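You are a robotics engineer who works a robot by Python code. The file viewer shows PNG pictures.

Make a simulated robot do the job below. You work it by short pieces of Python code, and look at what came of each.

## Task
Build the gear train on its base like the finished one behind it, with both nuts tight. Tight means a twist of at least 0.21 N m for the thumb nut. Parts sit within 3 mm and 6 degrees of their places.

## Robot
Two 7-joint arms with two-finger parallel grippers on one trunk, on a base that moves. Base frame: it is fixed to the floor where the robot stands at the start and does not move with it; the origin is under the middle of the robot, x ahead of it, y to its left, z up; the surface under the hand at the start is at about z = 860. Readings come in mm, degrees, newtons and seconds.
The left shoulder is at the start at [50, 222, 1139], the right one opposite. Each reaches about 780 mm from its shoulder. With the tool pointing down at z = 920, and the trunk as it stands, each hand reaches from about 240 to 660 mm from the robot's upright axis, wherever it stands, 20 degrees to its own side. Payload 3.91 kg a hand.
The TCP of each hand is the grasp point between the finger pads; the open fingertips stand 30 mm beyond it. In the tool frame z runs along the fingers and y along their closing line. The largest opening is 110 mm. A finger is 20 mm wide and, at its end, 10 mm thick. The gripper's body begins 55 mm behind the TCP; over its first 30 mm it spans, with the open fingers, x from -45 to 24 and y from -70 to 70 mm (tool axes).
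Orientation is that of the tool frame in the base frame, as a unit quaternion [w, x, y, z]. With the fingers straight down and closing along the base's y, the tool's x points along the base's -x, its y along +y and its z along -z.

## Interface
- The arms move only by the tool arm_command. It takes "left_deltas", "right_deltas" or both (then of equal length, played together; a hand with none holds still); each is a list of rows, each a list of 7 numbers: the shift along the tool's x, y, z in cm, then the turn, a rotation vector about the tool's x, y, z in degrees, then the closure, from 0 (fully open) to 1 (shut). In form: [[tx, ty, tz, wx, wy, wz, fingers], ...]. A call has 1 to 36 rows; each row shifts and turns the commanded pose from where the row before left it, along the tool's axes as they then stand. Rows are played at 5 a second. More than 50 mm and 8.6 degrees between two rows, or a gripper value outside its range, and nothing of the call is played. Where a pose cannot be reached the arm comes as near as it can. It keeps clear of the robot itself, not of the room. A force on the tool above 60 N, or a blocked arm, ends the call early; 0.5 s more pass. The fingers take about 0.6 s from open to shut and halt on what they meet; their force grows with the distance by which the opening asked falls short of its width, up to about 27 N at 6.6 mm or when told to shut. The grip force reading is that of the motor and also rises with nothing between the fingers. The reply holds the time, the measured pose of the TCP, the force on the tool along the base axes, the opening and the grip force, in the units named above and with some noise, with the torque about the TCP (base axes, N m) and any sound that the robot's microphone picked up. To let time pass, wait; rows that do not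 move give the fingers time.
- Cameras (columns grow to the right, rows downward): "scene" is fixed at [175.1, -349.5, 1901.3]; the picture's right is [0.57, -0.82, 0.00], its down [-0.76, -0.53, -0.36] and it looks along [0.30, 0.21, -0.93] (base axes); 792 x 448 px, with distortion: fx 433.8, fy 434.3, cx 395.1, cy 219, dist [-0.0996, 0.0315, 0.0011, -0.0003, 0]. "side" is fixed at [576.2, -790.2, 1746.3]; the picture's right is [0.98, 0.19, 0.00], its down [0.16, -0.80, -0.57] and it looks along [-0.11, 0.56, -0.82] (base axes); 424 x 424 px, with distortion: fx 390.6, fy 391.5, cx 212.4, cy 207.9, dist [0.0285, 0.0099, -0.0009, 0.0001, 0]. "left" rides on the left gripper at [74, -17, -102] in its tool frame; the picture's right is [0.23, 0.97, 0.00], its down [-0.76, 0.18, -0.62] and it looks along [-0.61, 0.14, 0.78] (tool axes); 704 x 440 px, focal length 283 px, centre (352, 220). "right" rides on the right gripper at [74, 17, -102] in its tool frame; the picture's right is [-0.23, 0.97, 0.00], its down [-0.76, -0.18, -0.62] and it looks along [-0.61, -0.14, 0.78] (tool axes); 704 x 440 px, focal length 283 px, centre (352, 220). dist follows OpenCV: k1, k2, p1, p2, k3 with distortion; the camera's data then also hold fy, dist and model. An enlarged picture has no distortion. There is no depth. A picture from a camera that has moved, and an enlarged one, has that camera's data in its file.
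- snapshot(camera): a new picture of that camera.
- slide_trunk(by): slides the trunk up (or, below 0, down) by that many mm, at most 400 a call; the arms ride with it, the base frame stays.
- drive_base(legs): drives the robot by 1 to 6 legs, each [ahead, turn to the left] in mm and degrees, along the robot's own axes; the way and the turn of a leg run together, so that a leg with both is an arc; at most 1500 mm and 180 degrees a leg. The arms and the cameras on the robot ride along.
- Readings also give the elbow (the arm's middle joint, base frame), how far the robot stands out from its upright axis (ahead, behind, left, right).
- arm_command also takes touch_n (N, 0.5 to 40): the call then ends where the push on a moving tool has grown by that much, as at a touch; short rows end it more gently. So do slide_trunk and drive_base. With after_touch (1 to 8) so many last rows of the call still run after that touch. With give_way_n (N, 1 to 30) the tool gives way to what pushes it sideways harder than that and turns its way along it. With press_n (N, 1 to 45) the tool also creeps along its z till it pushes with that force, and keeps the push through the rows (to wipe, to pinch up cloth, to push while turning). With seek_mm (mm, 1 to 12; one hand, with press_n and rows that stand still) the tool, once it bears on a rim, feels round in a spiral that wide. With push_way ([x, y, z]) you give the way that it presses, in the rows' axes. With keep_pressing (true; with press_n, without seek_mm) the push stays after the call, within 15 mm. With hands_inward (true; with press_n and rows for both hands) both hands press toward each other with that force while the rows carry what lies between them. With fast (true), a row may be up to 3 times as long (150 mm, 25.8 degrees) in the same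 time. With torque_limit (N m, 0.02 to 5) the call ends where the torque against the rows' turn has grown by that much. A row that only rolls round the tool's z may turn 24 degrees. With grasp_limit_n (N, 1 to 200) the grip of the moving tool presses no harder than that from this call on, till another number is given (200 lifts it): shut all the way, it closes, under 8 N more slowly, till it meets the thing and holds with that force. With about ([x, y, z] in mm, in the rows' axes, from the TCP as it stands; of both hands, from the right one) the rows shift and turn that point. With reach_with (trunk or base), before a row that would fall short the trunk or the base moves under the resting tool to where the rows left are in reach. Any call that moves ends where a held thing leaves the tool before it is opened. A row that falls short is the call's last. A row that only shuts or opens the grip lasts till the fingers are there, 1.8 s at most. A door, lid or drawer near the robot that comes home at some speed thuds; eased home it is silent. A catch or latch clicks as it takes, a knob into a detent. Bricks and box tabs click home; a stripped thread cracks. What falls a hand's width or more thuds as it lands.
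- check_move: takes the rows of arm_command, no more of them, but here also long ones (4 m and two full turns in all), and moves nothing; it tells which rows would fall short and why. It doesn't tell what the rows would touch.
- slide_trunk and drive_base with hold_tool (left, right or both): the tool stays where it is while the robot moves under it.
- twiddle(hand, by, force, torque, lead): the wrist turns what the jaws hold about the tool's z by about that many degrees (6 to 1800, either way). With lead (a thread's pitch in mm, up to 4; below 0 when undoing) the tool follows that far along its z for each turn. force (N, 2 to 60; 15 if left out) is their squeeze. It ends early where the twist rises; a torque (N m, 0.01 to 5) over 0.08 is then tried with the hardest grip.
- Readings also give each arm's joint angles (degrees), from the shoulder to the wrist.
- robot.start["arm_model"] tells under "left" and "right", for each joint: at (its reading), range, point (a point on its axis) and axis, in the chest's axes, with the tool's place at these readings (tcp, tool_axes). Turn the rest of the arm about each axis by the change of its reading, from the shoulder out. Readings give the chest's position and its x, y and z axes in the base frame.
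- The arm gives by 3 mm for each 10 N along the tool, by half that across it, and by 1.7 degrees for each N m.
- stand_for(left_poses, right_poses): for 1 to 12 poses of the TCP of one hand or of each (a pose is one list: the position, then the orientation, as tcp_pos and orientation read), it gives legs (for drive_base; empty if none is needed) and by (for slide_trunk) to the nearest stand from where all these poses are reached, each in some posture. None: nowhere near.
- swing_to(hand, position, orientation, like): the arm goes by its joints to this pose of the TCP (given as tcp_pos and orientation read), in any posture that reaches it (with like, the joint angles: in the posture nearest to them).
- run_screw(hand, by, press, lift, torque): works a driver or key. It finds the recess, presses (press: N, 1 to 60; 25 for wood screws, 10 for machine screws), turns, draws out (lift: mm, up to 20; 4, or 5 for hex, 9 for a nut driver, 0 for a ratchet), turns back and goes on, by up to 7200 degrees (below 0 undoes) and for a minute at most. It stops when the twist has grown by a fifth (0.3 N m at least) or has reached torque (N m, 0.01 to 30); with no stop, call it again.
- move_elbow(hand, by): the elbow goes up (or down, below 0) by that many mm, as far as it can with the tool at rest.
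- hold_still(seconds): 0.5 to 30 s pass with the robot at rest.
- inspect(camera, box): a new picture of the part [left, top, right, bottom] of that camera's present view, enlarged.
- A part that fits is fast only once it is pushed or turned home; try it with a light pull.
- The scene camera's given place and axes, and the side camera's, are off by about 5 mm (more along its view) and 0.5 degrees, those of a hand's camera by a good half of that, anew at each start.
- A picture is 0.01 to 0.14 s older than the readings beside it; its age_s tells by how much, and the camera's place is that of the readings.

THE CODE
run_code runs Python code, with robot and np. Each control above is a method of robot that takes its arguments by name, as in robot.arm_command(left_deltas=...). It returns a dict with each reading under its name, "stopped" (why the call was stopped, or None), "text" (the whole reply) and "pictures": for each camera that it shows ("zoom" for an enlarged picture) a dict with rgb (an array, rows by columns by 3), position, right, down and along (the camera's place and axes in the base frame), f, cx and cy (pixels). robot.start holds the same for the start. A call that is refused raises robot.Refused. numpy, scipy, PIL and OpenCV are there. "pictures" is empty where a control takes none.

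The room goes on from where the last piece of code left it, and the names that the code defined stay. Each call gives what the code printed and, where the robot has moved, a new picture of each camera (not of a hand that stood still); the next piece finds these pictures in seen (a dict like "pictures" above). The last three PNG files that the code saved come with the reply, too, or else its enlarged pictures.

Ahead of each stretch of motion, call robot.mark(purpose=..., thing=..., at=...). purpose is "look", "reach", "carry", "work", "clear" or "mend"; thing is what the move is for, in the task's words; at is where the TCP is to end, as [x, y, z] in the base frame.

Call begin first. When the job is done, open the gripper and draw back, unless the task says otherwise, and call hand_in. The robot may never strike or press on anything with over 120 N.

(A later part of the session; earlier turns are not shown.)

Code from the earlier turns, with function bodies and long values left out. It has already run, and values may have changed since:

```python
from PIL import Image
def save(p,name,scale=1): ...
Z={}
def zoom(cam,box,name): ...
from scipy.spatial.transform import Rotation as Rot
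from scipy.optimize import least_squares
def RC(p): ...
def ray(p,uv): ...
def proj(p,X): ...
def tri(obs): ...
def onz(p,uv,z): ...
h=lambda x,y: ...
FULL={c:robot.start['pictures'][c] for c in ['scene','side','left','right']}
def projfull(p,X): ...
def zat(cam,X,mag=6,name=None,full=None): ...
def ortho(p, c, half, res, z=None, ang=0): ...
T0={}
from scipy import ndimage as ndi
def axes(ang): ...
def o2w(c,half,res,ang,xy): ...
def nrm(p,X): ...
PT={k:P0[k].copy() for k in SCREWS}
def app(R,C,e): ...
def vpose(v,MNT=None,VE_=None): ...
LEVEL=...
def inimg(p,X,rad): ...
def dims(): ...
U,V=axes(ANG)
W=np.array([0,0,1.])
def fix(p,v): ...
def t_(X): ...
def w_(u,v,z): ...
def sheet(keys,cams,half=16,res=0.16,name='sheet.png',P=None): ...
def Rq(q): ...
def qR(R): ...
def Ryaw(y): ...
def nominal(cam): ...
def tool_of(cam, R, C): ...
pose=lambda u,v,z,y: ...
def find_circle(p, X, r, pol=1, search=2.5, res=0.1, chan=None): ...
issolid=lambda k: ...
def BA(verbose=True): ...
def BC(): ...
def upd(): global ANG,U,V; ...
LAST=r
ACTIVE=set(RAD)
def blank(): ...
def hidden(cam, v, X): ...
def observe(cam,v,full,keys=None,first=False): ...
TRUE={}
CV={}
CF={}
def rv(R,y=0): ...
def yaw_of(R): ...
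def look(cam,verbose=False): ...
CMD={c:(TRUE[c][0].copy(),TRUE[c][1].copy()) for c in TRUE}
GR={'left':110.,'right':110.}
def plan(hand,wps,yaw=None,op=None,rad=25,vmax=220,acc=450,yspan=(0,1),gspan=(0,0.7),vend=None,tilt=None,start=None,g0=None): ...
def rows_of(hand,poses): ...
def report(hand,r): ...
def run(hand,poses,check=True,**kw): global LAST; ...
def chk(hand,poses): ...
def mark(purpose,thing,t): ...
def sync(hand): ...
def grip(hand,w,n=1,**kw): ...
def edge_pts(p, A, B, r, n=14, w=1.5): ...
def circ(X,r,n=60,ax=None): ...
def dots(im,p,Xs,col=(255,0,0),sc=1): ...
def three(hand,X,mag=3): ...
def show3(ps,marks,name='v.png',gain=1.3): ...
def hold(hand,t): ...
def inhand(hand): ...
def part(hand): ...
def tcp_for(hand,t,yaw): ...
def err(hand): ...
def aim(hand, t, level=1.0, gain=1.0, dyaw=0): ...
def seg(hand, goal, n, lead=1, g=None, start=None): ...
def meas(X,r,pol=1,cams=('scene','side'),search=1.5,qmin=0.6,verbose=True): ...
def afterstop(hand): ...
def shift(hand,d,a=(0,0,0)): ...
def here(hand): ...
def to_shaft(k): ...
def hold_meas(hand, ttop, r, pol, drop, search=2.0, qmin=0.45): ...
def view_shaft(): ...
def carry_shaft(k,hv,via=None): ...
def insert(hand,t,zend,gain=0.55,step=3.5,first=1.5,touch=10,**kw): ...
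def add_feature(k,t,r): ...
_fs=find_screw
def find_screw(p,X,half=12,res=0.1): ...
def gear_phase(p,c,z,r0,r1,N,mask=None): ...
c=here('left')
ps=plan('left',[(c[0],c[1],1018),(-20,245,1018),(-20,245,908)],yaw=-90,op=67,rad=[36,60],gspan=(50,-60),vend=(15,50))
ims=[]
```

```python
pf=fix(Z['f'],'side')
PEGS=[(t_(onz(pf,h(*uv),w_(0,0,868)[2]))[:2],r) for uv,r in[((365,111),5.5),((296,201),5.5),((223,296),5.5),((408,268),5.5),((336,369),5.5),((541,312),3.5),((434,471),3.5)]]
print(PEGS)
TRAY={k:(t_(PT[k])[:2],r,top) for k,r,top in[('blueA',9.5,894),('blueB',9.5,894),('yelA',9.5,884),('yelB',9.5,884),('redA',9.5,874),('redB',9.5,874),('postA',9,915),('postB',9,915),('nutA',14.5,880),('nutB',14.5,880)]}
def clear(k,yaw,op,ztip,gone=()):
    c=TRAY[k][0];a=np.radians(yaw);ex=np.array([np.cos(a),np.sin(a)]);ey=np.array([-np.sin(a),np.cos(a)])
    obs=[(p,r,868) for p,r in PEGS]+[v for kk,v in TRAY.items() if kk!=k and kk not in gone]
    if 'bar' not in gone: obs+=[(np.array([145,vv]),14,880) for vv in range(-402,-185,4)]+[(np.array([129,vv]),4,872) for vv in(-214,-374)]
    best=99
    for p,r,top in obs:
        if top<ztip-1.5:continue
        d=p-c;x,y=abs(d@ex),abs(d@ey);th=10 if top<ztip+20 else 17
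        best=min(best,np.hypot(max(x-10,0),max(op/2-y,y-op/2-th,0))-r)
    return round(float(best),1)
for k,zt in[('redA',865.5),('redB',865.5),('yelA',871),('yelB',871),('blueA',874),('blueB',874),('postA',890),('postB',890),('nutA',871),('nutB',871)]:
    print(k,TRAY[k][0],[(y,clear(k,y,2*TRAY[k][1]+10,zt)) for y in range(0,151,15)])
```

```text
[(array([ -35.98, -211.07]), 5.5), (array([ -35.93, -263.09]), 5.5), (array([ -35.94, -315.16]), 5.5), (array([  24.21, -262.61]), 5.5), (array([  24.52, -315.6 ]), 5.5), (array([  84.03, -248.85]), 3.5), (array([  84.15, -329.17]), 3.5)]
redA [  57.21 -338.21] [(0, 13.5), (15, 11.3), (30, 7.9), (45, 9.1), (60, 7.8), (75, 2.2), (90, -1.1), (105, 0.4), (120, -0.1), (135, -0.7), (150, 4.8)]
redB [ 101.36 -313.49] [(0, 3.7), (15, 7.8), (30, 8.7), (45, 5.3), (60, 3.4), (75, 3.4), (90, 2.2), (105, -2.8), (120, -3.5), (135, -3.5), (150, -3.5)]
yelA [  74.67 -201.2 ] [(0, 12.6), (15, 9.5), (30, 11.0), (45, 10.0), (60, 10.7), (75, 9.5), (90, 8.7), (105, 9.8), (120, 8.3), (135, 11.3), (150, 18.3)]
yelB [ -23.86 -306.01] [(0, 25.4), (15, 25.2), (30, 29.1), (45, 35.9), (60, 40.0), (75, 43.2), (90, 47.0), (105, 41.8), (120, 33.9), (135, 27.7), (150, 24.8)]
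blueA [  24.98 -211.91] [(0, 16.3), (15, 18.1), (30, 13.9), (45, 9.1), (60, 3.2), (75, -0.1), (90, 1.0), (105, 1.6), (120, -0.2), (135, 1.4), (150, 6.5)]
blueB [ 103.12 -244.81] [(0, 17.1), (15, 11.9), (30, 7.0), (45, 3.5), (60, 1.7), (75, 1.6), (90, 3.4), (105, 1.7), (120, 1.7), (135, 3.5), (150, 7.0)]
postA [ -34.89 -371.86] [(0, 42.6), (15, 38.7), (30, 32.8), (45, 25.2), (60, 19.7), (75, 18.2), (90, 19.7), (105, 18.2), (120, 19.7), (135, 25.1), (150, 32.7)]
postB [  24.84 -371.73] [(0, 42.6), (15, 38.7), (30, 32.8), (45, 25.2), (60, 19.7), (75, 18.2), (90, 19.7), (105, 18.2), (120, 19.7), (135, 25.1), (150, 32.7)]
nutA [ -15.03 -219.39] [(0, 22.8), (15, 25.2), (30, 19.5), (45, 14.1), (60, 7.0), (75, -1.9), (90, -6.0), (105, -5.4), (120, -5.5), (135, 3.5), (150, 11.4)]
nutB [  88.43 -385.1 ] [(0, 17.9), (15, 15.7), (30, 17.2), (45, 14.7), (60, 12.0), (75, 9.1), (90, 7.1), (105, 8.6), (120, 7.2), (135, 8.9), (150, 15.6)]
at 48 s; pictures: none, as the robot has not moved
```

```python
look('right');sync('right')
for c in('scene','side'):print(observe(c,c,FULL[c]))
BA(False);upd()
s=t_(PT['redA']);print(s)
ps=plan('right',[(s[0],s[1],965),(s[0],s[1],908)],yaw=55,op=30,rad=30,yspan=(0,-25),gspan=(0,0.45),vend=(12,40))
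mark('reach','red spacer',(s[0],s[1],896));run('right',ps);look('right',True);err('right');blank()
```

```text
right23 11  seen tcp [  -4.47 -275.3  1000.44] yaw -0.52 tilt [0.01 0.03] | read [  -3.66 -274.34  999.24] VE [-0.13 -0.7  -0.09  0.01  0.01 -0.08]
['gs_fl', 'bar1', 'nutB']
[]
[  59.05 -339.3   869.17]
t=50.8 right read [  58.16 -338.52  906.14] yaw 54.92 tilt [0. 0.] | cmd [  59.05 -339.3   908.  ] | F [ 0.61  0.66 -0.1 ] T [ 0.01 -0.02 -0.02] w 30.2 grip 0.1 stop None q [-47.5, 119.2, 25.7, 104.5, 104.2, -61.5, -26.5]
   > right joints allow a turn about the tool's z of: [220.0, -140.0]
rms 0.23874478628108306 [] tips [ 0.6  -0.27  0.44  1.56 -1.87  0.64 -0.87 -1.09  1.11  1.04 -0.15 -0.55  0.32  2.66 -0.37 -1.61]
scene [-5.48 -0.51  0.58 -0.21  0.44 -0.51]
side [-3.57  0.72  4.02  0.18 -0.17  0.02]
left [-0.95 -3.38  0.34 -0.1  -0.05 -0.22]
right [-0.81 -2.42  1.66 -0.51  0.35 -0.25]
BC [ 480.1  -189.68    0.33] h1 [  0.02  59.37 881.16]
right24 4 ['bs_nr', 'ts_nl', 'nutB', 'yelB'] seen tcp [  58.47 -339.08  907.09] yaw 54.82 tilt [-0.15 -0.03] | read [  57.96 -338.6   906.07] VE [ 0.18 -1.1  -0.66  0.01  0.05  0.03]
   seen-cmd [-0.38  0.29 -0.84] [-0.15 -0.03 -0.16] chest [168.9, -32.2, 1141.0]
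at 51 s; pictures: scene, right, side, blank.png
```

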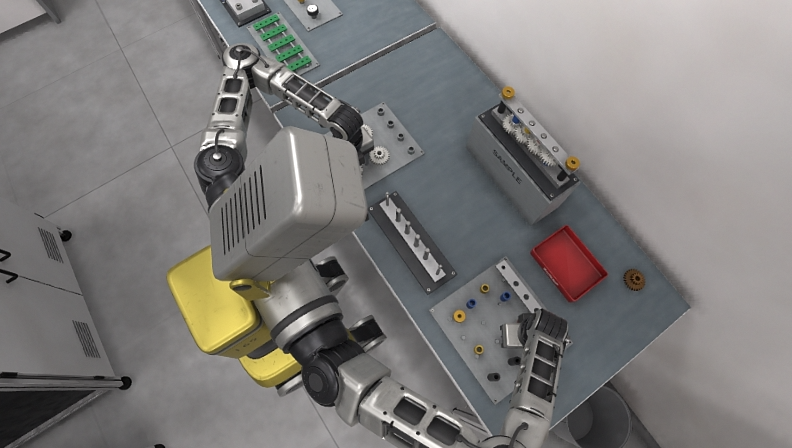

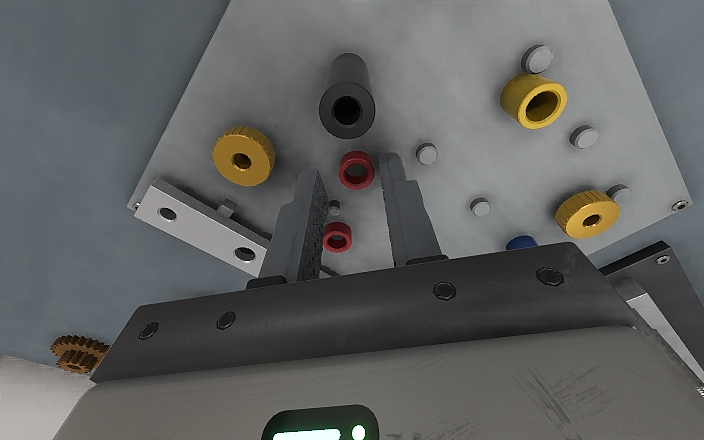

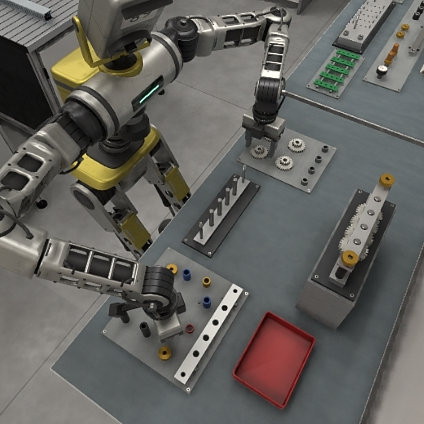

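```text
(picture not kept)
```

```python
LEVEL+=[['redA','redB'],['gA','gB','gC','gD'],['nutA','nutB'],['postA','postB'],['barL','barR','bar1','bar2','bar3','bar4'],['h1','h2','h3','h4']]
BA(False);upd()
for k in['redA','redB','postA','postB','nutA','nutB','gC']:print(k,t_(PT[k]))
print(observe('right',CV['right'],CF['right']));BA(False)
TRUE['right']=tool_of('right',*vpose(CV['right']));CF['right']=fix(CF['right'],CV['right']);print(t_(TRUE['right'][1]))
s=t_(PT['redA']);Rt,Pt=TRUE['right']
def tipmarks(hand):
    Rt,Pt=TRUE[hand];w=LAST[hand+'_gripper_width']/2
    return [Pt+Rt@np.array([x,y,30]) for x in np.arange(-10,10.1,1) for y in(-w,w)]
show3(three('right',PT['redA']+5*W,4),[(circ(PT['redA'],6.25,40),(0,255,0)),(tipmarks('right'),(255,0,0))])
```

```text
redA [  56.63 -337.85  873.2 ]
redB [ 101.34 -313.44  873.2 ]
postA [ -34.88 -371.9   914.36]
postB [  24.86 -371.71  914.35]
nutA [ -15.03 -219.37  879.22]
nutB [  86.74 -386.67  879.22]
gC [-20.01 329.78 883.14]
['redA']
[  58.49 -339.14  907.07]
at 51 s; pictures: v.png
```

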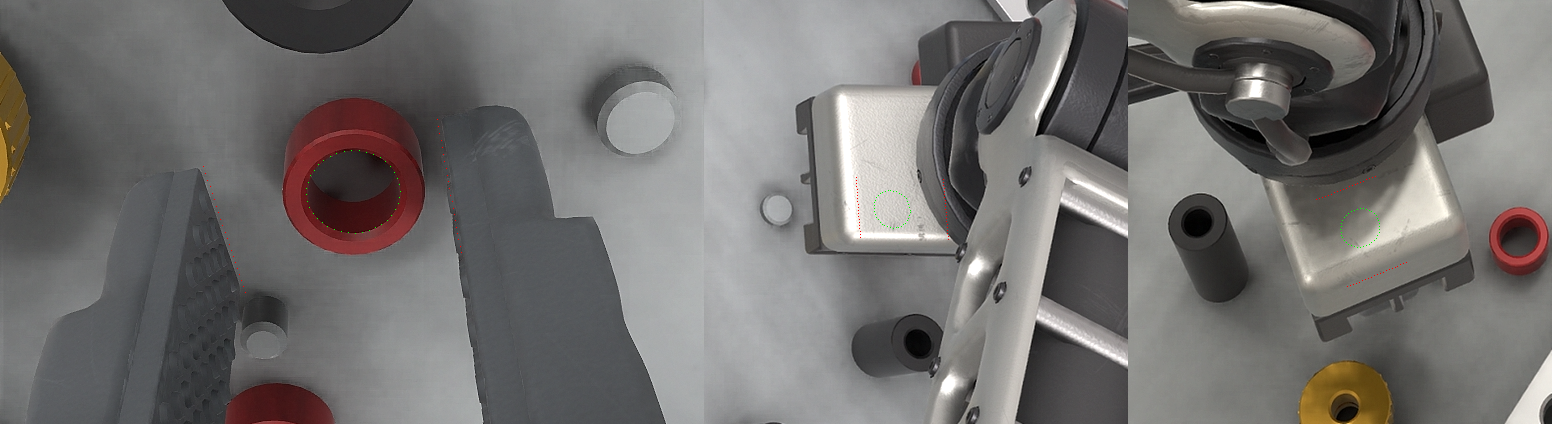

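```python
def down_to(hand,t,gain=0.55,n=3,touch=6,g=None):
    e=TRUE[hand][1]-CMD[hand][1];P=w_(*t)-e*np.array([gain,gain,0.7])
    r=run(hand,seg(hand,(CMD[hand][0],P),n,max(1,n-1),g=g),**({'touch_n':touch} if touch else {}));look(hand)
    if r['stopped']:afterstop(hand)
    err(hand);return t_(TRUE[hand][1])
tt=down_to('right',(s[0],s[1],895.5))
assert abs(tt[2]-895.5)<1.6 and np.hypot(*(tt-s)[:2])<2
ACTIVE.discard('redA');r=grip('right',0);look('right');hold_meas('right',s,6.25,1,9.2)
def view_tube(hand,H,r=6.25,ro=9.5,mag=4):
    t=part(hand);aw=TRUE[hand][0]@inhand(hand)[1]
    show3(three(hand,w_(*t)+(H/2-2)*W,mag),[(circ(w_(*t)+(H-.8)*aw,r,40),(0,255,0)),(circ(w_(*t)+.5*aw,ro,40),(0,255,255))]);return t
t=view_tube('right',10)
```

```text
t=51.8 right read [  56.64 -336.53  895.76] yaw 54.89 tilt [0.02 0.16] | cmd [  56.78 -337.91  896.1 ] | F [ 0.08 -0.5  -0.8 ] T [0.01 0.03 0.01] w 30.2 grip 0.1 stop None q [-49.2, 119.5, 25.5, 104.5, 103.4, -59.8, -25.9]
   > right joints allow a turn about the tool's z of: [220.0, -140.0]
right25 4  seen tcp [  57.1  -337.88  896.23] yaw 54.79 tilt [-0.12  0.05] | read [  56.6  -336.64  895.65] VE [-0.66 -1.14 -0.56  0.06  0.01 -0.12]
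   seen-cmd [0.37 0.15 0.24] [-0.12  0.05 -0.19] chest [168.8, -32.2, 1141.0]
t=52.4 right read [  56.73 -336.7   895.55] yaw 54.89 tilt [0. 0.] | cmd [  56.73 -338.02  895.99] | F [-0.05  0.41 -0.7 ] T [-0.02  0.02 -0.03] w 17.7 grip 27.0 stop None q [-49.2, 119.5, 25.5, 104.5, 103.4, -59.7, -26.0]
   > left_mean force: [0.36, 0.3, 0.12]
   > right_mean force: [-0.26, 0.58, -0.12]
   > right joints allow a turn about the tool's z of: [220.0, -140.0]
right26 3  seen tcp [  57.19 -337.83  896.17] yaw 54.76 tilt [-0.1   0.03] | read [  56.69 -336.78  895.47] VE [-0.54 -1.   -0.45  0.05  0.   -0.11]
   top seen [  57.28 -338.11  873.26] r 6.23 q 0.76
   in hand [ 0.12 -0.22 32.11]
   part at [  57.29 -338.12  864.06] lean [-0.02  0.02]
at 52 s; pictures: scene, right, side, v.png
```

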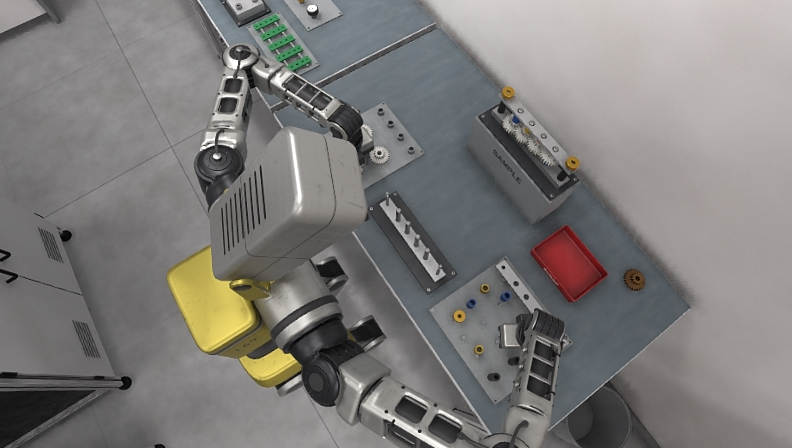

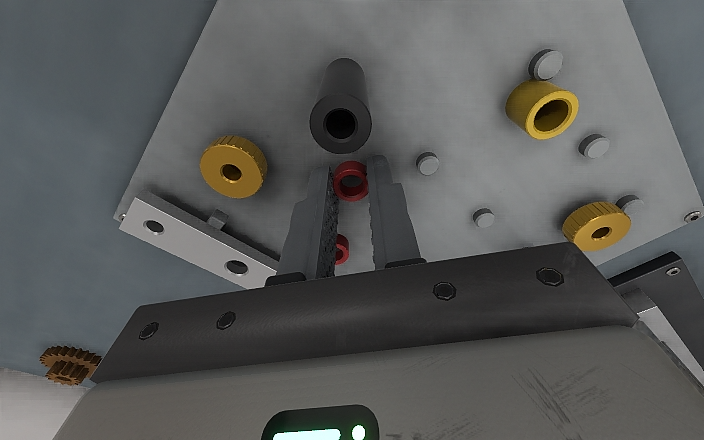

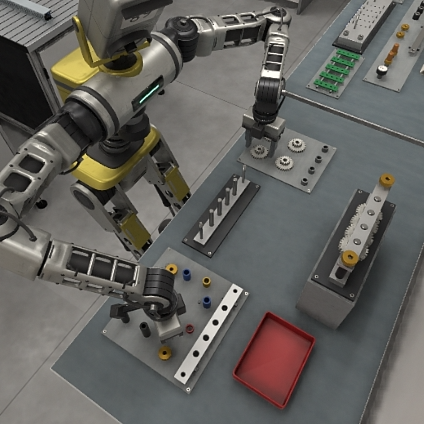

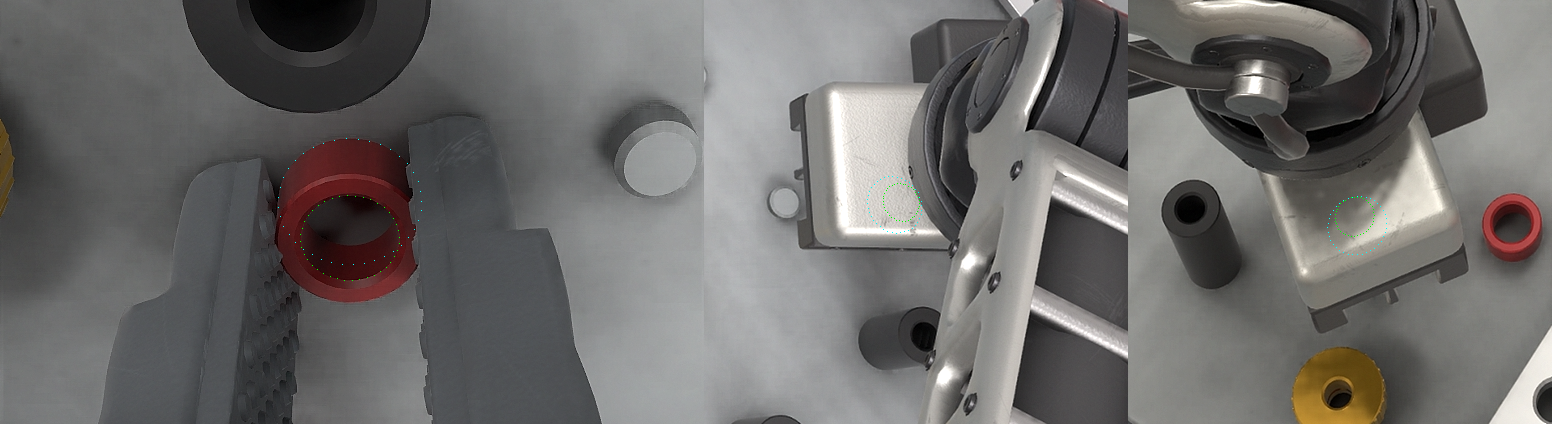

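```python
def carry(hand,thing,tgt,zhov,yaw,zend,ztr=977,rad=(60,25),via=None):
    c=here(hand);g=tcp_for(hand,(tgt[0],tgt[1],zhov),yaw);zt=ztr+g[2]-zhov
    ps=plan(hand,[(c[0],c[1],zt)]+([(via[0],via[1],zt)] if via else [])+[(g[0],g[1],zt),g],yaw=yaw,rad=[rad[0],60,rad[1]] if via else list(rad),yspan=(35,-20),vend=(10,35))
    mark('carry',thing,g-[0,0,zhov-zend]);r=run(hand,ps);assert not r['stopped'];look(hand);err(hand)
tg=t_(PT['sh2']);carry('right','red spacer',tg,949.5,60,882);t=view_tube('right',10);print(tg)
```

```text
t=55.3 right read [  12.52  -55.75 1009.77] yaw 59.34 tilt [-0.01 -0.16] | cmd [ -0.05  20.08 981.61] | F [0.5  0.08 0.  ] T [ 0.02 -0.    0.03] w 17.7 grip 27.3 stop None q [-66.5, 146.8, 76.5, 116.9, 107.3, -81.0, 20.2]
   > right hand out of reach, approached as far as the arm can: row 12 (row 12: joint 1, 2 at its end (1 is at the shoulder); short by 41.0 mm and 0.0 degrees)
   > right joints allow a turn about the tool's z of: [150.0, -190.0]
right27 9  seen tcp [  11.61  -57.24 1010.08] yaw 59.14 tilt [ 0.2  -0.17] | read [  12.47  -55.81 1009.7 ] VE [ 0.13 -1.32 -0.46  0.04  0.05 -0.02]
   seen-cmd [ 11.7  -77.26  28.54] [ 0.2  -0.17 -0.86] chest [168.6, -32.6, 1139.1]
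   part at [ 11.79 -57.36 978.  ] lean [-0.22 -0.29]
[  0.09  19.86 945.35]
at 55 s; pictures: scene, right, side, v.png
```

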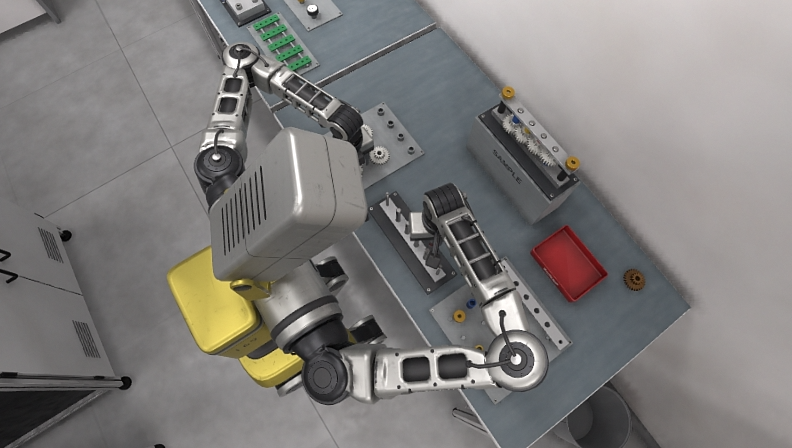

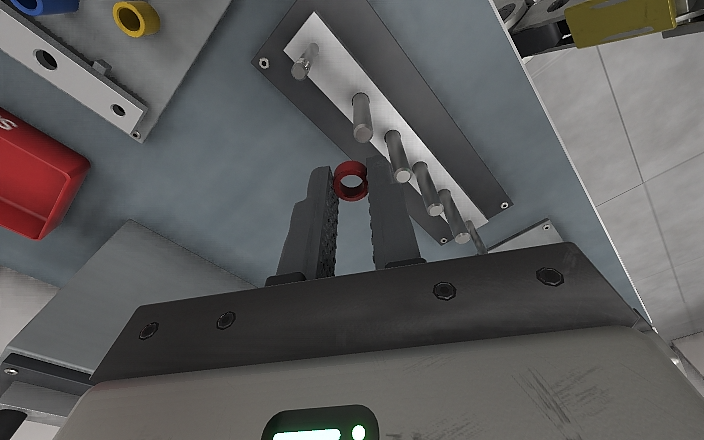

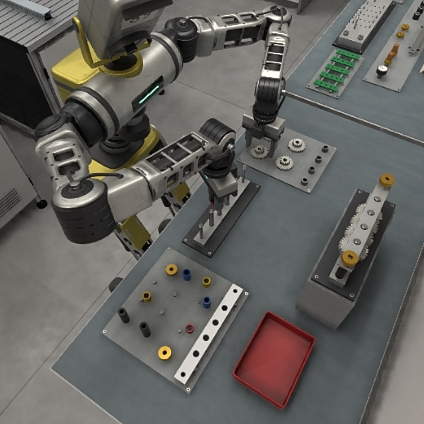

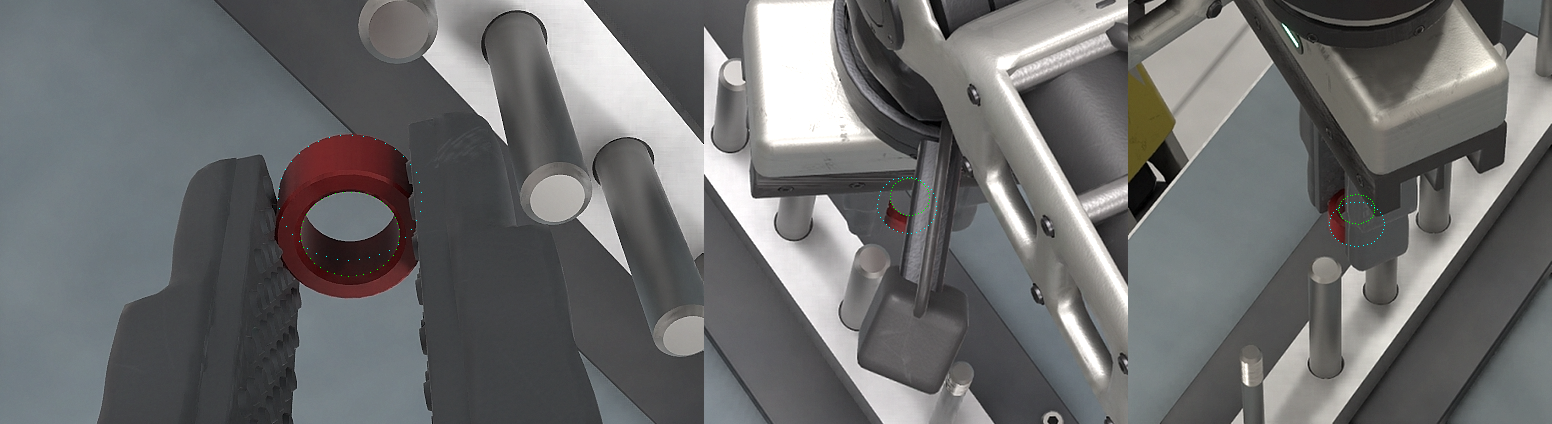

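```python
AM=robot.start['arm_model']
def fk(hand,q):
    m=AM[hand];R=np.eye(3);p=np.zeros(3);pts_=[]
    for i in range(7):
        a=np.array(m['axis'][i]);c=np.array(m['point'][i]);pts_.append(R@c+p)
        Ri=Rot.from_rotvec(a/np.linalg.norm(a)*np.radians(q[i]-m['at'][i])).as_matrix();p=p+R@(c-Ri@c);R=R@Ri
    Rc=np.array(LAST['chest axes']).T;Pc=np.array(LAST['chest position'])
    return Rc@R@np.array(m['tool_axes']).T,Pc+Rc@(R@np.array(m['tcp'])+p),Pc+Rc@pts_[3]
def ik(hand,R,P,q0):
    lo,hi=np.array(AM[hand]['range']).T
    def f(q):
        Rk,Pk,_=fk(hand,q);return np.r_[Pk-P,5*Rot.from_matrix(Rk@R.T).as_rotvec(degrees=True),0.01*(q-q0)]
    s=least_squares(f,np.clip(q0,lo+1,hi-1),bounds=(lo,hi));return s.x,np.abs(s.fun[:6]).max()
qn=np.array(LAST['right_joint angles']);print(t_(fk('right',qn)[1]),LAST['text'])
def sim(qa,qb,pr=False):
    A,B=fk('right',qa)[1],fk('right',qb)[1];dev=0;zmin=1e9;L=0;prev=A;tl=0
    for f in np.linspace(0,1,13):
        R,P,E=fk('right',qa+(qb-qa)*f);t=np.clip((P-A)@(B-A)/((B-A)@(B-A)),0,1);dev=max(dev,np.linalg.norm(P-A-t*(B-A)));zmin=min(zmin,P[2]);L+=np.linalg.norm(P-prev);prev=P;tl=max(tl,np.degrees(np.arccos(min(1,-R[2,2]))))
        if pr:print(t_(P),t_(E),round(np.degrees(np.arccos(min(1,-R[2,2])))))
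    return np.round([dev,zmin,L,tl])
for like in([95,5,-88,97,93,-92,20],[75,10,-70,97,80,-105,20]):
  qg,e=ik('right',Ryaw(60),w_(0,20,1040),np.array(like,float));print('goal',qg,e)
  for S in[(12,-60,1050),(0,-150,1050),(-20,-200,1050),(-30,-230,1050),(-40,-260,1050),(-50,-300,1050)]:
    qs,e=ik('right',Ryaw(60),w_(*S),qn);print(S,qs,round(e,2),sim(qs,qg))
```

```text
[  11.19  -56.65 1009.71] time_s: 55.3
left_tcp_pos: [549.6, 48.5, 909.5]
left_orientation: [-0.002, 0.824, 0.567, -0.001]
left_ft_force: [0.1, -0.4, -0.2]
left_torque: [0.02, 0.04, -0.02]
left_gripper_width: 67.6
left_finger_force: 0.0
left_joint angles: [78.9, 61.2, -86.7, 130.8, 82.0, -88.8, -20.3]
left_elbow: [536.0, 334.8, 1110.9]
right_tcp_pos: [472.2, -246.1, 1010.3]
right_orientation: [0.001, -0.331, 0.944, -0.001]
right_ft_force: [0.5, -0.1, 0.0]
right_torque: [0.02, -0.01, 0.03]
right_gripper_width: 17.7
right_finger_force: 27.3
right_joint angles: [-66.5, 146.8, 76.5, 116.9, 107.3, -81.0, 20.2]
right_elbow: [306.1, -484.6, 1238.1]
right hand out of reach, approached as far as the arm can: row 12 (row 12: joint 1, 2 at its end (1 is at the shoulder); short by 41.0 mm and 0.0 degrees)
right joints allow a turn about the tool's z of: [150.0, -190.0]
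trunk travel left (down, up): [-381.0, 102.0]
robot x, y, heading: [172.4, -35.1, -21.1]
stands out: [419.0, 293.0, 532.0, 432.0]
chest position: [168.6, -32.6, 1139.1]
chest axes: [[0.9325, -0.3611, -0.0001], [0.3611, 0.9325, 0.0], [0.0001, 0.0, 1.0]]
goal [ 99.94  18.83 -82.52 108.61 102.41 -96.99  30.69] 0.0006226155076660689
(12, -60, 1050) [-62.78 146.25  79.8  114.53 112.67 -85.78  17.43] 0.0 [ 288. 1012.  727.   35.]
(0, -150, 1050) [-60.79 127.98  77.99 122.32 110.96 -90.22   7.98] 0.0 [ 173. 1005.  557.   37.]
(-20, -200, 1050) [-59.43 116.36  78.02 127.03 110.   -94.42   2.29] 0.0 [ 110. 1004.  475.   38.]
(-30, -230, 1050) [-59.05 109.54  78.53 128.47 109.07 -97.54  -2.22] 0.0 [  81. 1001.  445.   39.]
(-40, -260, 1050) [ -59.02  102.88   79.55  129.14  107.93 -100.93   -7.35] 0.0 [ 60. 998. 427.  39.]
(-50, -300, 1050) [ -59.52   95.09   81.3   128.19  105.85 -105.2   -15.25] 0.0 [ 64. 992. 427.  41.]
goal [  82.44   13.79  -64.29  108.61   90.45 -114.94   32.79] 0.0006540217611359367
(12, -60, 1050) [-62.78 146.25  79.8  114.53 112.67 -85.78  17.43] 0.0 [308. 978. 784.  29.]
(0, -150, 1050) [-60.79 127.98  77.99 122.32 110.96 -90.22   7.98] 0.0 [193. 976. 619.  31.]
(-20, -200, 1050) [-59.43 116.36  78.02 127.03 110.   -94.42   2.29] 0.0 [134. 975. 536.  32.]
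(-30, -230, 1050) [-59.05 109.54  78.53 128.47 109.07 -97.54  -2.22] 0.0 [106. 974. 503.  33.]
(-40, -260, 1050) [ -59.02  102.88   79.55  129.14  107.93 -100.93   -7.35] 0.0 [ 83. 972. 483.  34.]
(-50, -300, 1050) [ -59.52   95.09   81.3   128.19  105.85 -105.2   -15.25] 0.0 [ 86. 965. 477.  35.]
at 55 s; pictures: none, as the robot has not moved
```

```python
sync('right')
chk('right',[(CMD['right'][0],CMD['right'][1],0)])
ps=plan('right',[(-5,-160,1060)],yaw=60);chk('right',ps)
qg,e=ik('right',Ryaw(60),w_(0,20,1040),np.array([105,15,-90,108,108,-92,30.]));qs,e=ik('right',Ryaw(60),w_(-5,-160,1060),qn)
print(qg,sim(qs,qg,True));blank()
```

```text
1 rows: every row is in reach
5 rows: every row is in reach
[  -5. -160. 1060.] [-134.86 -417.22 1231.49] 0
[   2.93 -222.5  1071.8 ] [-186.85 -444.07 1237.77] 2
[  -0.58 -273.14 1074.97] [-233.77 -464.71 1222.63] 5
[  -7.18 -304.85 1066.35] [-267.54 -478.18 1189.9 ] 10
[  -8.8  -313.13 1049.1 ] [-282.19 -483.75 1146.42] 18
[  -1.64 -296.84 1030.75] [-274.96 -480.99 1100.96] 26
[  12.23 -258.38 1019.23] [-246.91 -469.84 1062.77] 34
[  26.22 -203.46 1018.79] [-202.77 -450.65 1039.84] 39
[  32.95 -140.21 1027.87] [-150.11 -424.1  1037.54] 40
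[  28.63  -78.02 1039.98] [ -97.93 -391.22 1057.71] 37
[  15.76  -26.08 1047.46] [ -55.05 -353.25 1098.41] 29
[   2.72    8.12 1046.34] [ -28.67 -311.56 1154.47] 16
[   0.   20. 1040.] [ -23.23 -267.55 1218.51] 0
[106.09  19.27 -88.92 108.61 106.43 -91.17  29.19] [ 154. 1019.  525.   40.]
at 55 s; pictures: scene, side, blank.png
```

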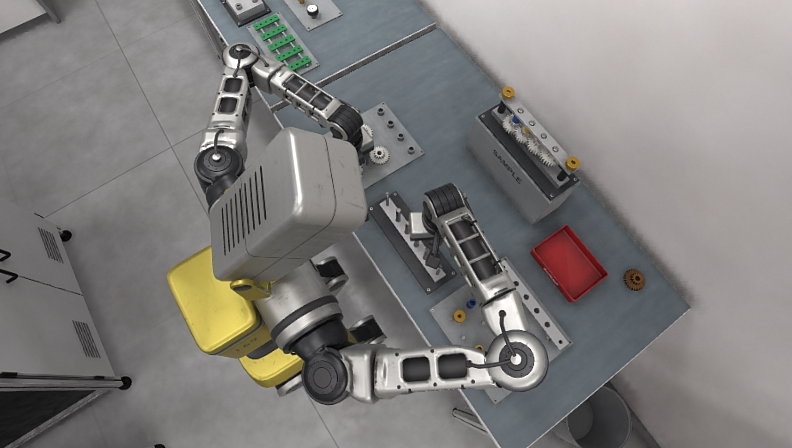

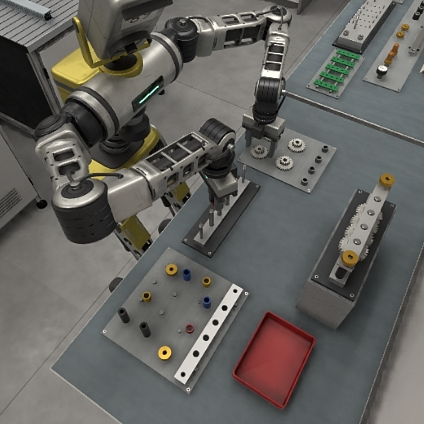

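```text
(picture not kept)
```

```python
mark('mend','red spacer',(0,20,1040))
r=run('right',ps)
try:
    r=robot.swing_to(hand='right',position=[float(x) for x in w_(0,20,1040)],orientation=qR(Ryaw(60)),like=[float(x) for x in qg]);LAST=r
    CMD['right']=(Ryaw(60),w_(0,20,1040));report('right',r);look('right');err('right');t=view_tube('right',10)
except robot.Refused as e: print('refused',e)
```

```text
t=56.8 right read [  -3.59 -159.58 1060.6 ] yaw 60.32 tilt [0. 0.] | cmd [  -5. -160. 1060.] | F [ 0.84 -0.54  0.  ] T [-0.04  0.01  0.01] w 17.7 grip 27.0 stop None q [-48.2, 128.2, 65.4, 122.8, 115.9, -85.2, 3.6]
   > right joints allow a turn about the tool's z of: [180.0, -180.0]
refused it found no way there; nothing moved
at 57 s; pictures: scene, right, side
```

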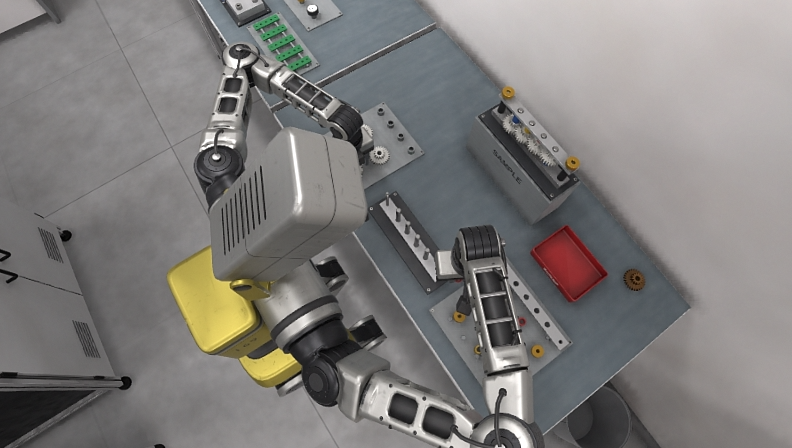

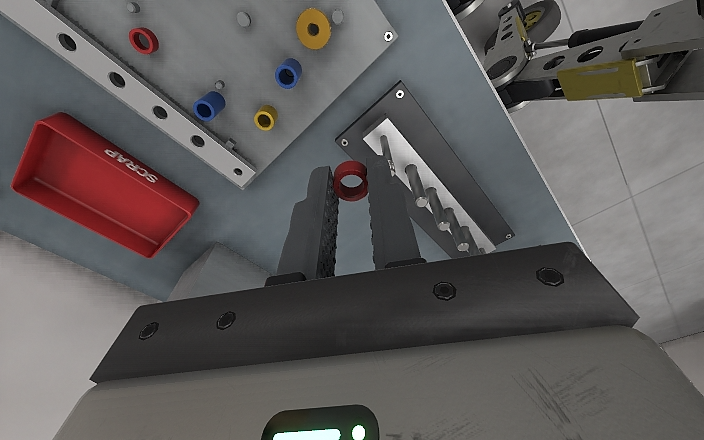

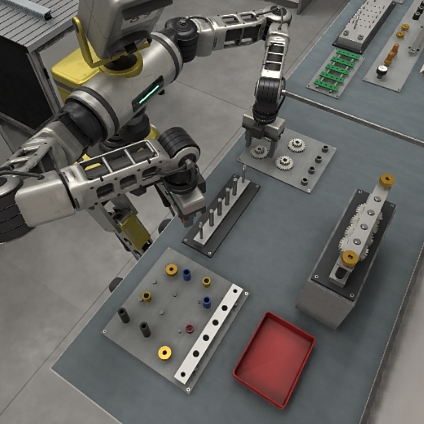

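```python
qn=np.array(LAST['right_joint angles'])
cands=[]
for G in[(0,20,1040),(0,-40,1040),(0,-100,1040),(0,-160,1045),(-10,-220,1050)]:
    for like in([106,19,-89,108,106,-91,29],[118,30,-100,115,115,-80,20]):
        q,e=ik('right',Ryaw(60),w_(*G),np.array(like,float));print(G,q,round(e,3),sim(qn,q));cands.append((G,q))
```

```text
(0, 20, 1040) [106.03  19.29 -88.92 108.65 106.37 -91.15  29.2 ] 0.0 [ 143. 1025.  501.   40.]
(0, 20, 1040) [ 117.69   18.32 -101.04  108.65  114.54  -80.44   25.2 ] 0.0 [ 131. 1039.  491.   46.]
(0, -40, 1040) [105.95  31.11 -88.82 115.9  106.4  -92.44  24.82] 0.0 [ 141. 1026.  428.   34.]
(0, -40, 1040) [ 118.47   30.05 -102.38  115.9   113.24  -81.94   21.03] 0.0 [ 131. 1039.  419.   39.]
(0, -100, 1040) [105.91  43.12 -88.76 120.84 106.21 -94.35  18.  ] 0.001 [ 143. 1027.  371.   27.]
(0, -100, 1040) [ 119.27   42.03 -103.81  120.84  111.69  -84.71   14.7 ] 0.0 [ 136. 1034.  364.   32.]
(0, -160, 1045) [106.39  54.77 -88.31 122.95 106.23 -97.37   8.9 ] 0.001 [ 151. 1030.  332.   21.]
(0, -160, 1045) [ 120.4    53.85 -104.48  122.95  110.39  -89.34    6.24] 0.001 [ 146. 1033.  327.   25.]
(-10, -220, 1050) [ 107.2    66.61  -87.62  124.57  106.15 -100.91   -0.81] 0.001 [ 107. 1036.  301.   15.]
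(-10, -220, 1050) [ 121.45   66.03 -103.9   124.57  108.8   -95.27   -2.6 ] 0.001 [ 104. 1035.  302.   18.]
at 57 s; pictures: none, as the robot has not moved
```

```python
for G,q in cands[1:]:
    try:
        mark('mend','red spacer',G)
        r=robot.swing_to(hand='right',position=[float(x) for x in w_(*G)],orientation=qR(Ryaw(60)),like=[float(x) for x in q]);LAST=r
        CMD['right']=(Ryaw(60),w_(*G));print('ok',G);report('right',r);look('right');err('right');t=view_tube('right',10);break
    except robot.Refused as e: print(G,'refused',e)
```

```text
(0, 20, 1040) refused it found no way there; nothing moved
(0, -40, 1040) refused it found no way there; nothing moved
(0, -40, 1040) refused it found no way there; nothing moved
(0, -100, 1040) refused it found no way there; nothing moved
(0, -100, 1040) refused it found no way there; nothing moved
(0, -160, 1045) refused it found no way there; nothing moved
(0, -160, 1045) refused it found no way there; nothing moved
(-10, -220, 1050) refused it found no way there; nothing moved
(-10, -220, 1050) refused it found no way there; nothing moved
at 57 s; pictures: scene, side
```

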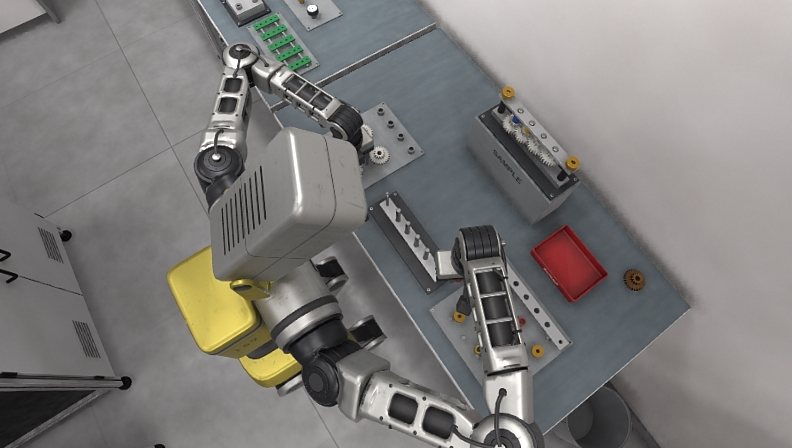

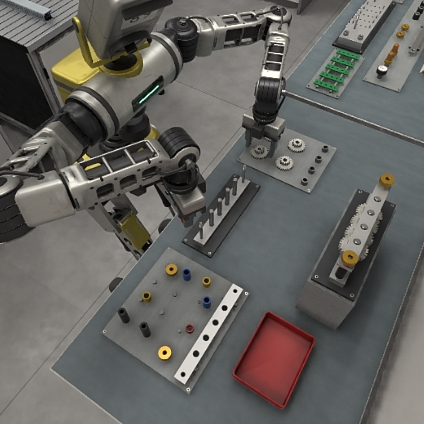

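```python
def cm(hand,ts):
    return chk(hand,[(Ryaw(t[3]),w_(*t[:3]),GR[hand]) for t in ts])
cm('right',[(0,20,1040,60)])
cm('right',[(0,108,1000,60)])
for via in[[(-40,-330,1000,60)],[(-30,-400,1000,60)],[(-30,-400,950,60)],[(-80,-300,960,60)],[(180,-300,1000,60)],[(200,-250,1000,60),(200,-100,1000,60)],[(-30,-450,1000,60),(150,-400,1000,60)],[(-120,-280,1060,60)]]:
    print(via,end=' ');cm('right',via+[(0,-150,1010,60),(0,20,1010,60)])
blank()
```

```text
1 rows: right hand would fall short: row 1 (row 1: joint 1, 2 at its end (1 is at the shoulder); short by 73.0 mm and 0.0 degrees; another posture of the arm reaches the last pose; with reach_with the robot looks for a place from which the rows are in reach)
1 rows: right hand would fall short: row 1 (row 1: joint 1, 2 at its end (1 is at the shoulder); short by 164.0 mm and 0.0 degrees; another posture of the arm reaches the last pose; with reach_with the robot looks for a place from which the rows are in reach)
[(-40, -330, 1000, 60)] 3 rows: right hand would fall short: row 3 (row 3: joint 1, 2 at its end (1 is at the shoulder); short by 74.0 mm and 0.0 degrees; another posture of the arm reaches the last pose; with reach_with the robot looks for a place from which the rows are in reach)
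[(-30, -400, 1000, 60)] 3 rows: right hand would fall short: row 3 (row 3: joint 1, 2 at its end (1 is at the shoulder); short by 73.0 mm and 0.0 degrees; another posture of the arm reaches the last pose; with reach_with the robot looks for a place from which the rows are in reach)
[(-30, -400, 950, 60)] 3 rows: right hand would fall short: row 3 (row 3: joint 1, 2 at its end (1 is at the shoulder); short by 75.0 mm and 0.0 degrees; another posture of the arm reaches the last pose; with reach_with the robot looks for a place from which the rows are in reach)
[(-80, -300, 960, 60)] 3 rows: right hand would fall short: row 3 (row 3: joint 1, 2 at its end (1 is at the shoulder); short by 74.0 mm and 0.0 degrees; another posture of the arm reaches the last pose; with reach_with the robot looks for a place from which the rows are in reach)
[(180, -300, 1000, 60)] 3 rows: right hand would fall short: row 3 (row 3: joint 1, 2 at its end (1 is at the shoulder); short by 74.0 mm and 0.0 degrees; another posture of the arm reaches the last pose; with reach_with the robot looks for a place from which the rows are in reach)
[(200, -250, 1000, 60), (200, -100, 1000, 60)] 4 rows: right hand would fall short: row 2, 3, 4 (row 2: joint 1, 2 at its end (1 is at the shoulder); short by 113.0 mm and 0.0 degrees; another posture of the arm reaches the last pose; with reach_with the robot looks for a place from which the rows are in reach)
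[(-30, -450, 1000, 60), (150, -400, 1000, 60)] 4 rows: right hand would fall short: row 4 (row 4: joint 1, 2 at its end (1 is at the shoulder); short by 76.0 mm and 0.0 degrees; another posture of the arm reaches the last pose; with reach_with the robot looks for a place from which the rows are in reach)
[(-120, -280, 1060, 60)] 3 rows: every row is in reach
at 57 s; pictures: scene, side, blank.png
```

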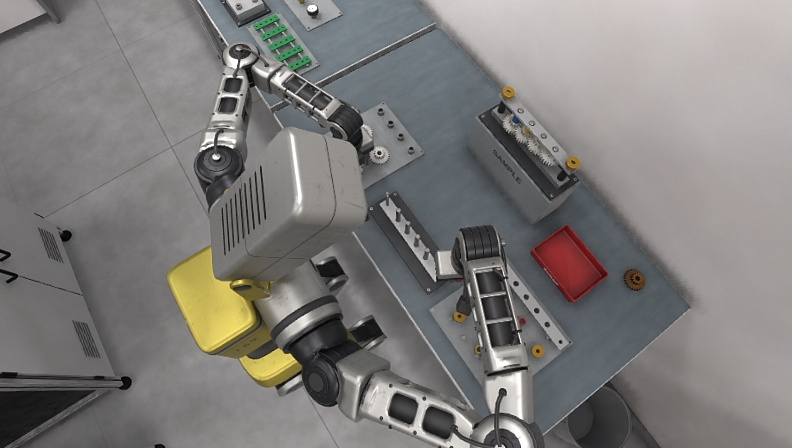

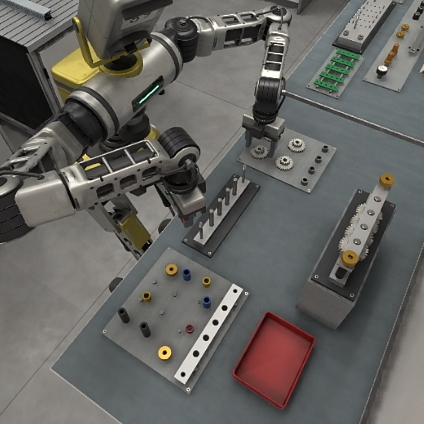

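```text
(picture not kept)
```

```python
def ok(hand,poses): return 'every row is in reach' in robot.check_move(**{hand+'_deltas':rows_of(hand,poses)})['text']
P_=lambda t,hand='right':(Ryaw(t[3]),w_(*t[:3]),GR[hand])
for z in(1030,1060,1090):
    print('z',z)
    for u in(-40,-70,-100,-130):
        print(u,[(v,int(ok('right',[P_((u,v,z,60)),P_((0,20,1010,60))]))) for v in(-190,-220,-250,-280,-310)])
blank()
```

```text
z 1030
-40 [(-190, 0), (-220, 0), (-250, 0), (-280, 0), (-310, 0)]
-70 [(-190, 0), (-220, 0), (-250, 0), (-280, 0), (-310, 0)]
-100 [(-190, 0), (-220, 0), (-250, 0), (-280, 0), (-310, 0)]
-130 [(-190, 0), (-220, 0), (-250, 0), (-280, 0), (-310, 0)]
z 1060
-40 [(-190, 0), (-220, 0), (-250, 0), (-280, 0), (-310, 0)]
-70 [(-190, 0), (-220, 0), (-250, 0), (-280, 0), (-310, 0)]
-100 [(-190, 0), (-220, 0), (-250, 0), (-280, 0), (-310, 0)]
-130 [(-190, 0), (-220, 0), (-250, 0), (-280, 1), (-310, 1)]
z 1090
-40 [(-190, 0), (-220, 0), (-250, 0), (-280, 0), (-310, 0)]
-70 [(-190, 0), (-220, 0), (-250, 0), (-280, 0), (-310, 0)]
-100 [(-190, 0), (-220, 0), (-250, 0), (-280, 0), (-310, 0)]
-130 [(-190, 0), (-220, 0), (-250, 0), (-280, 0), (-310, 1)]
at 57 s; pictures: scene, side, blank.png
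```

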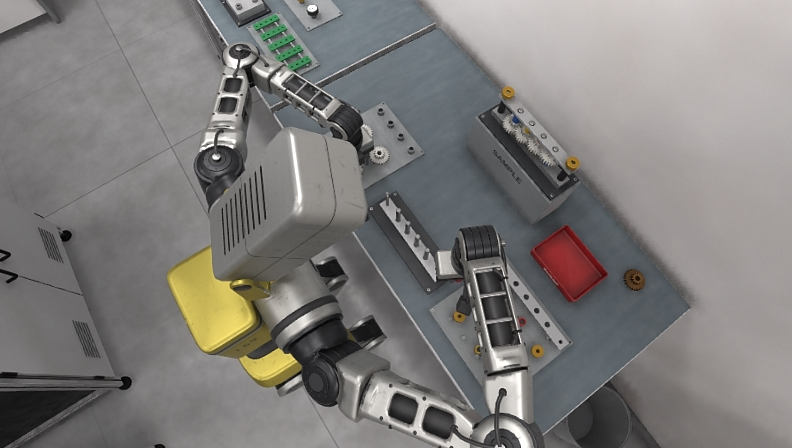

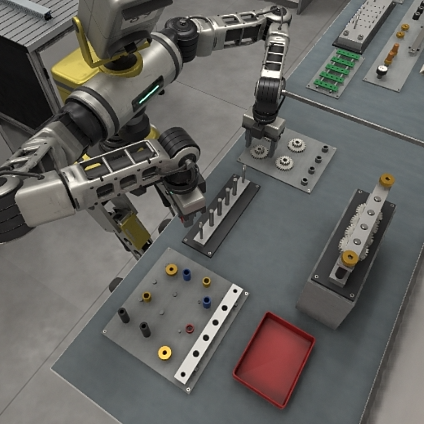

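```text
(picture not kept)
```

```python
look('right');err('right')
g=tcp_for('right',(tg[0],tg[1],949.5),60)
def two(via):
    a=plan('right',[via],yaw=60);b=plan('right',[(g[0],g[1],1012),g],yaw=60,rad=25,vend=(10,35),start=a[-1][:2]);return a,b
for z in(1045,1060,1075):
    print('z',z)
    for u in(-105,-120,-135,-150):
        print(u,[(v,int(ok('right',sum(two((u,v,z)),[])))) for v in(-250,-270,-290,-310,-330)])
blank()
```

```text
right28 16  seen tcp [  -3.36 -159.74 1059.97] yaw 60.06 tilt [-0.04  0.01] | read [  -3.63 -159.64 1060.62] VE [ 0.22 -0.87 -2.21 -0.03  0.02  0.  ]
   seen-cmd [ 1.69  0.33 -0.05] [-0.04  0.01  0.06] chest [168.6, -32.5, 1139.5]
z 1045
-105 [(-250, 0), (-270, 0), (-290, 0), (-310, 0), (-330, 0)]
-120 [(-250, 0), (-270, 0), (-290, 0), (-310, 0), (-330, 1)]
-135 [(-250, 0), (-270, 0), (-290, 0), (-310, 1), (-330, 0)]
-150 [(-250, 0), (-270, 0), (-290, 0), (-310, 0), (-330, 0)]
z 1060
-105 [(-250, 0), (-270, 0), (-290, 0), (-310, 0), (-330, 0)]
-120 [(-250, 0), (-270, 0), (-290, 1), (-310, 1), (-330, 1)]
-135 [(-250, 0), (-270, 0), (-290, 0), (-310, 0), (-330, 1)]
-150 [(-250, 0), (-270, 0), (-290, 0), (-310, 0), (-330, 0)]
z 1075
-105 [(-250, 0), (-270, 0), (-290, 0), (-310, 0), (-330, 0)]
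-120 [(-250, 0), (-270, 0), (-290, 0), (-310, 0), (-330, 0)]
-135 [(-250, 0), (-270, 0), (-290, 0), (-310, 1), (-330, 1)]
-150 [(-250, 0), (-270, 0), (-290, 0), (-310, 0), (-330, 1)]
at 57 s; pictures: scene, side, blank.png
```

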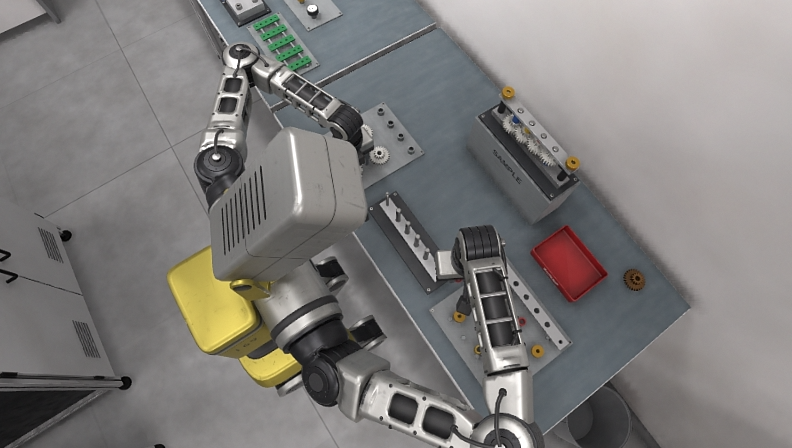

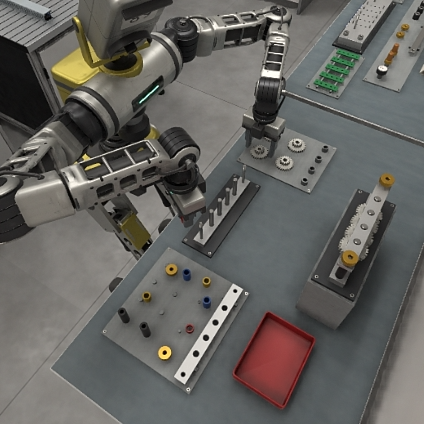

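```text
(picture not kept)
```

```python
shift('right',(1.0,0.2,0))
a,b=two((-120,-312,1060))
if ok('right',a+b):
    mark('mend','red spacer',(-120,-312,1060));r=run('right',a);print(t_(r['right_elbow']));chk('right',b)
else: print('no')
blank()
```

```text
t=58.7 right read [-119.61 -312.18 1059.42] yaw 60.32 tilt [0. 0.] | cmd [-120. -312. 1060.] | F [-0.09 -0.89  0.7 ] T [ 0.02 -0.   -0.05] w 17.7 grip 26.9 stop None q [-46.5, 82.0, 78.9, 138.3, 111.3, -115.0, -15.0]
   > right joints allow a turn about the tool's z of: [180.0, -150.0]
[-312.49 -481.58 1121.82]
13 rows: right hand would fall short: row 9, 10, 11 (row 9: joint 1, 2 at its end (1 is at the shoulder); short by 41.0 mm and 0.0 degrees; another posture of the arm reaches the last pose; with reach_with the robot looks for a place from which the rows are in reach)
at 59 s; pictures: scene, right, side, blank.png
```

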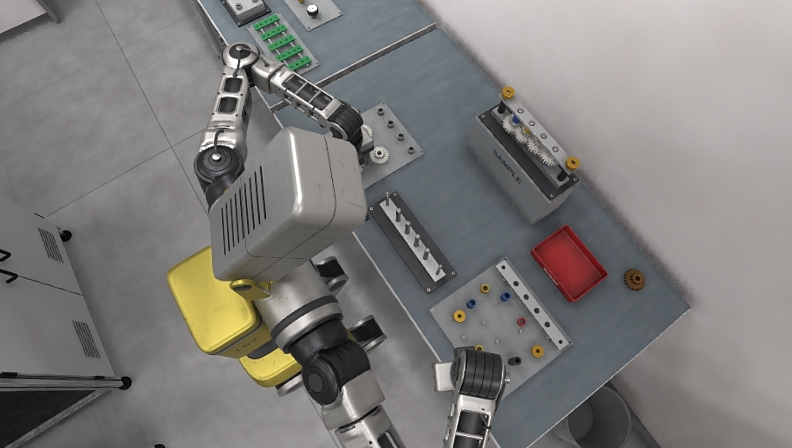

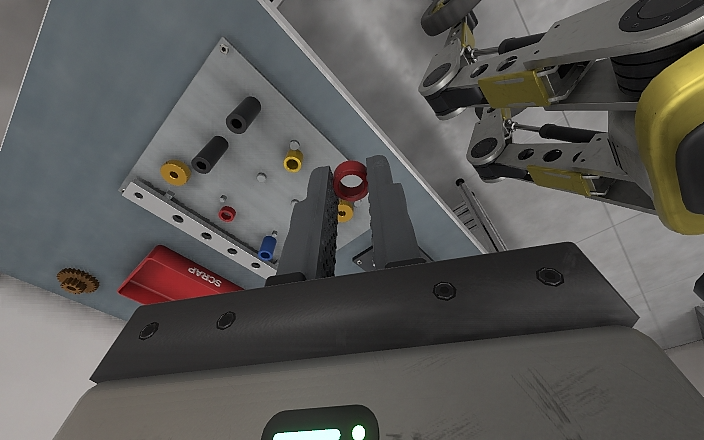

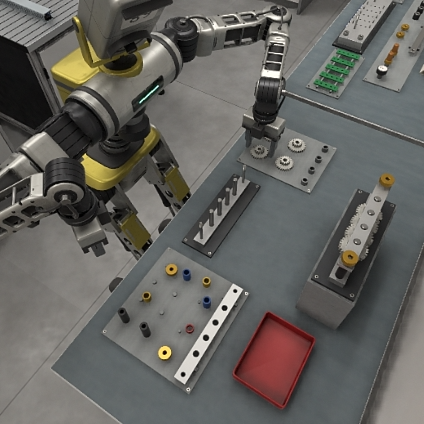

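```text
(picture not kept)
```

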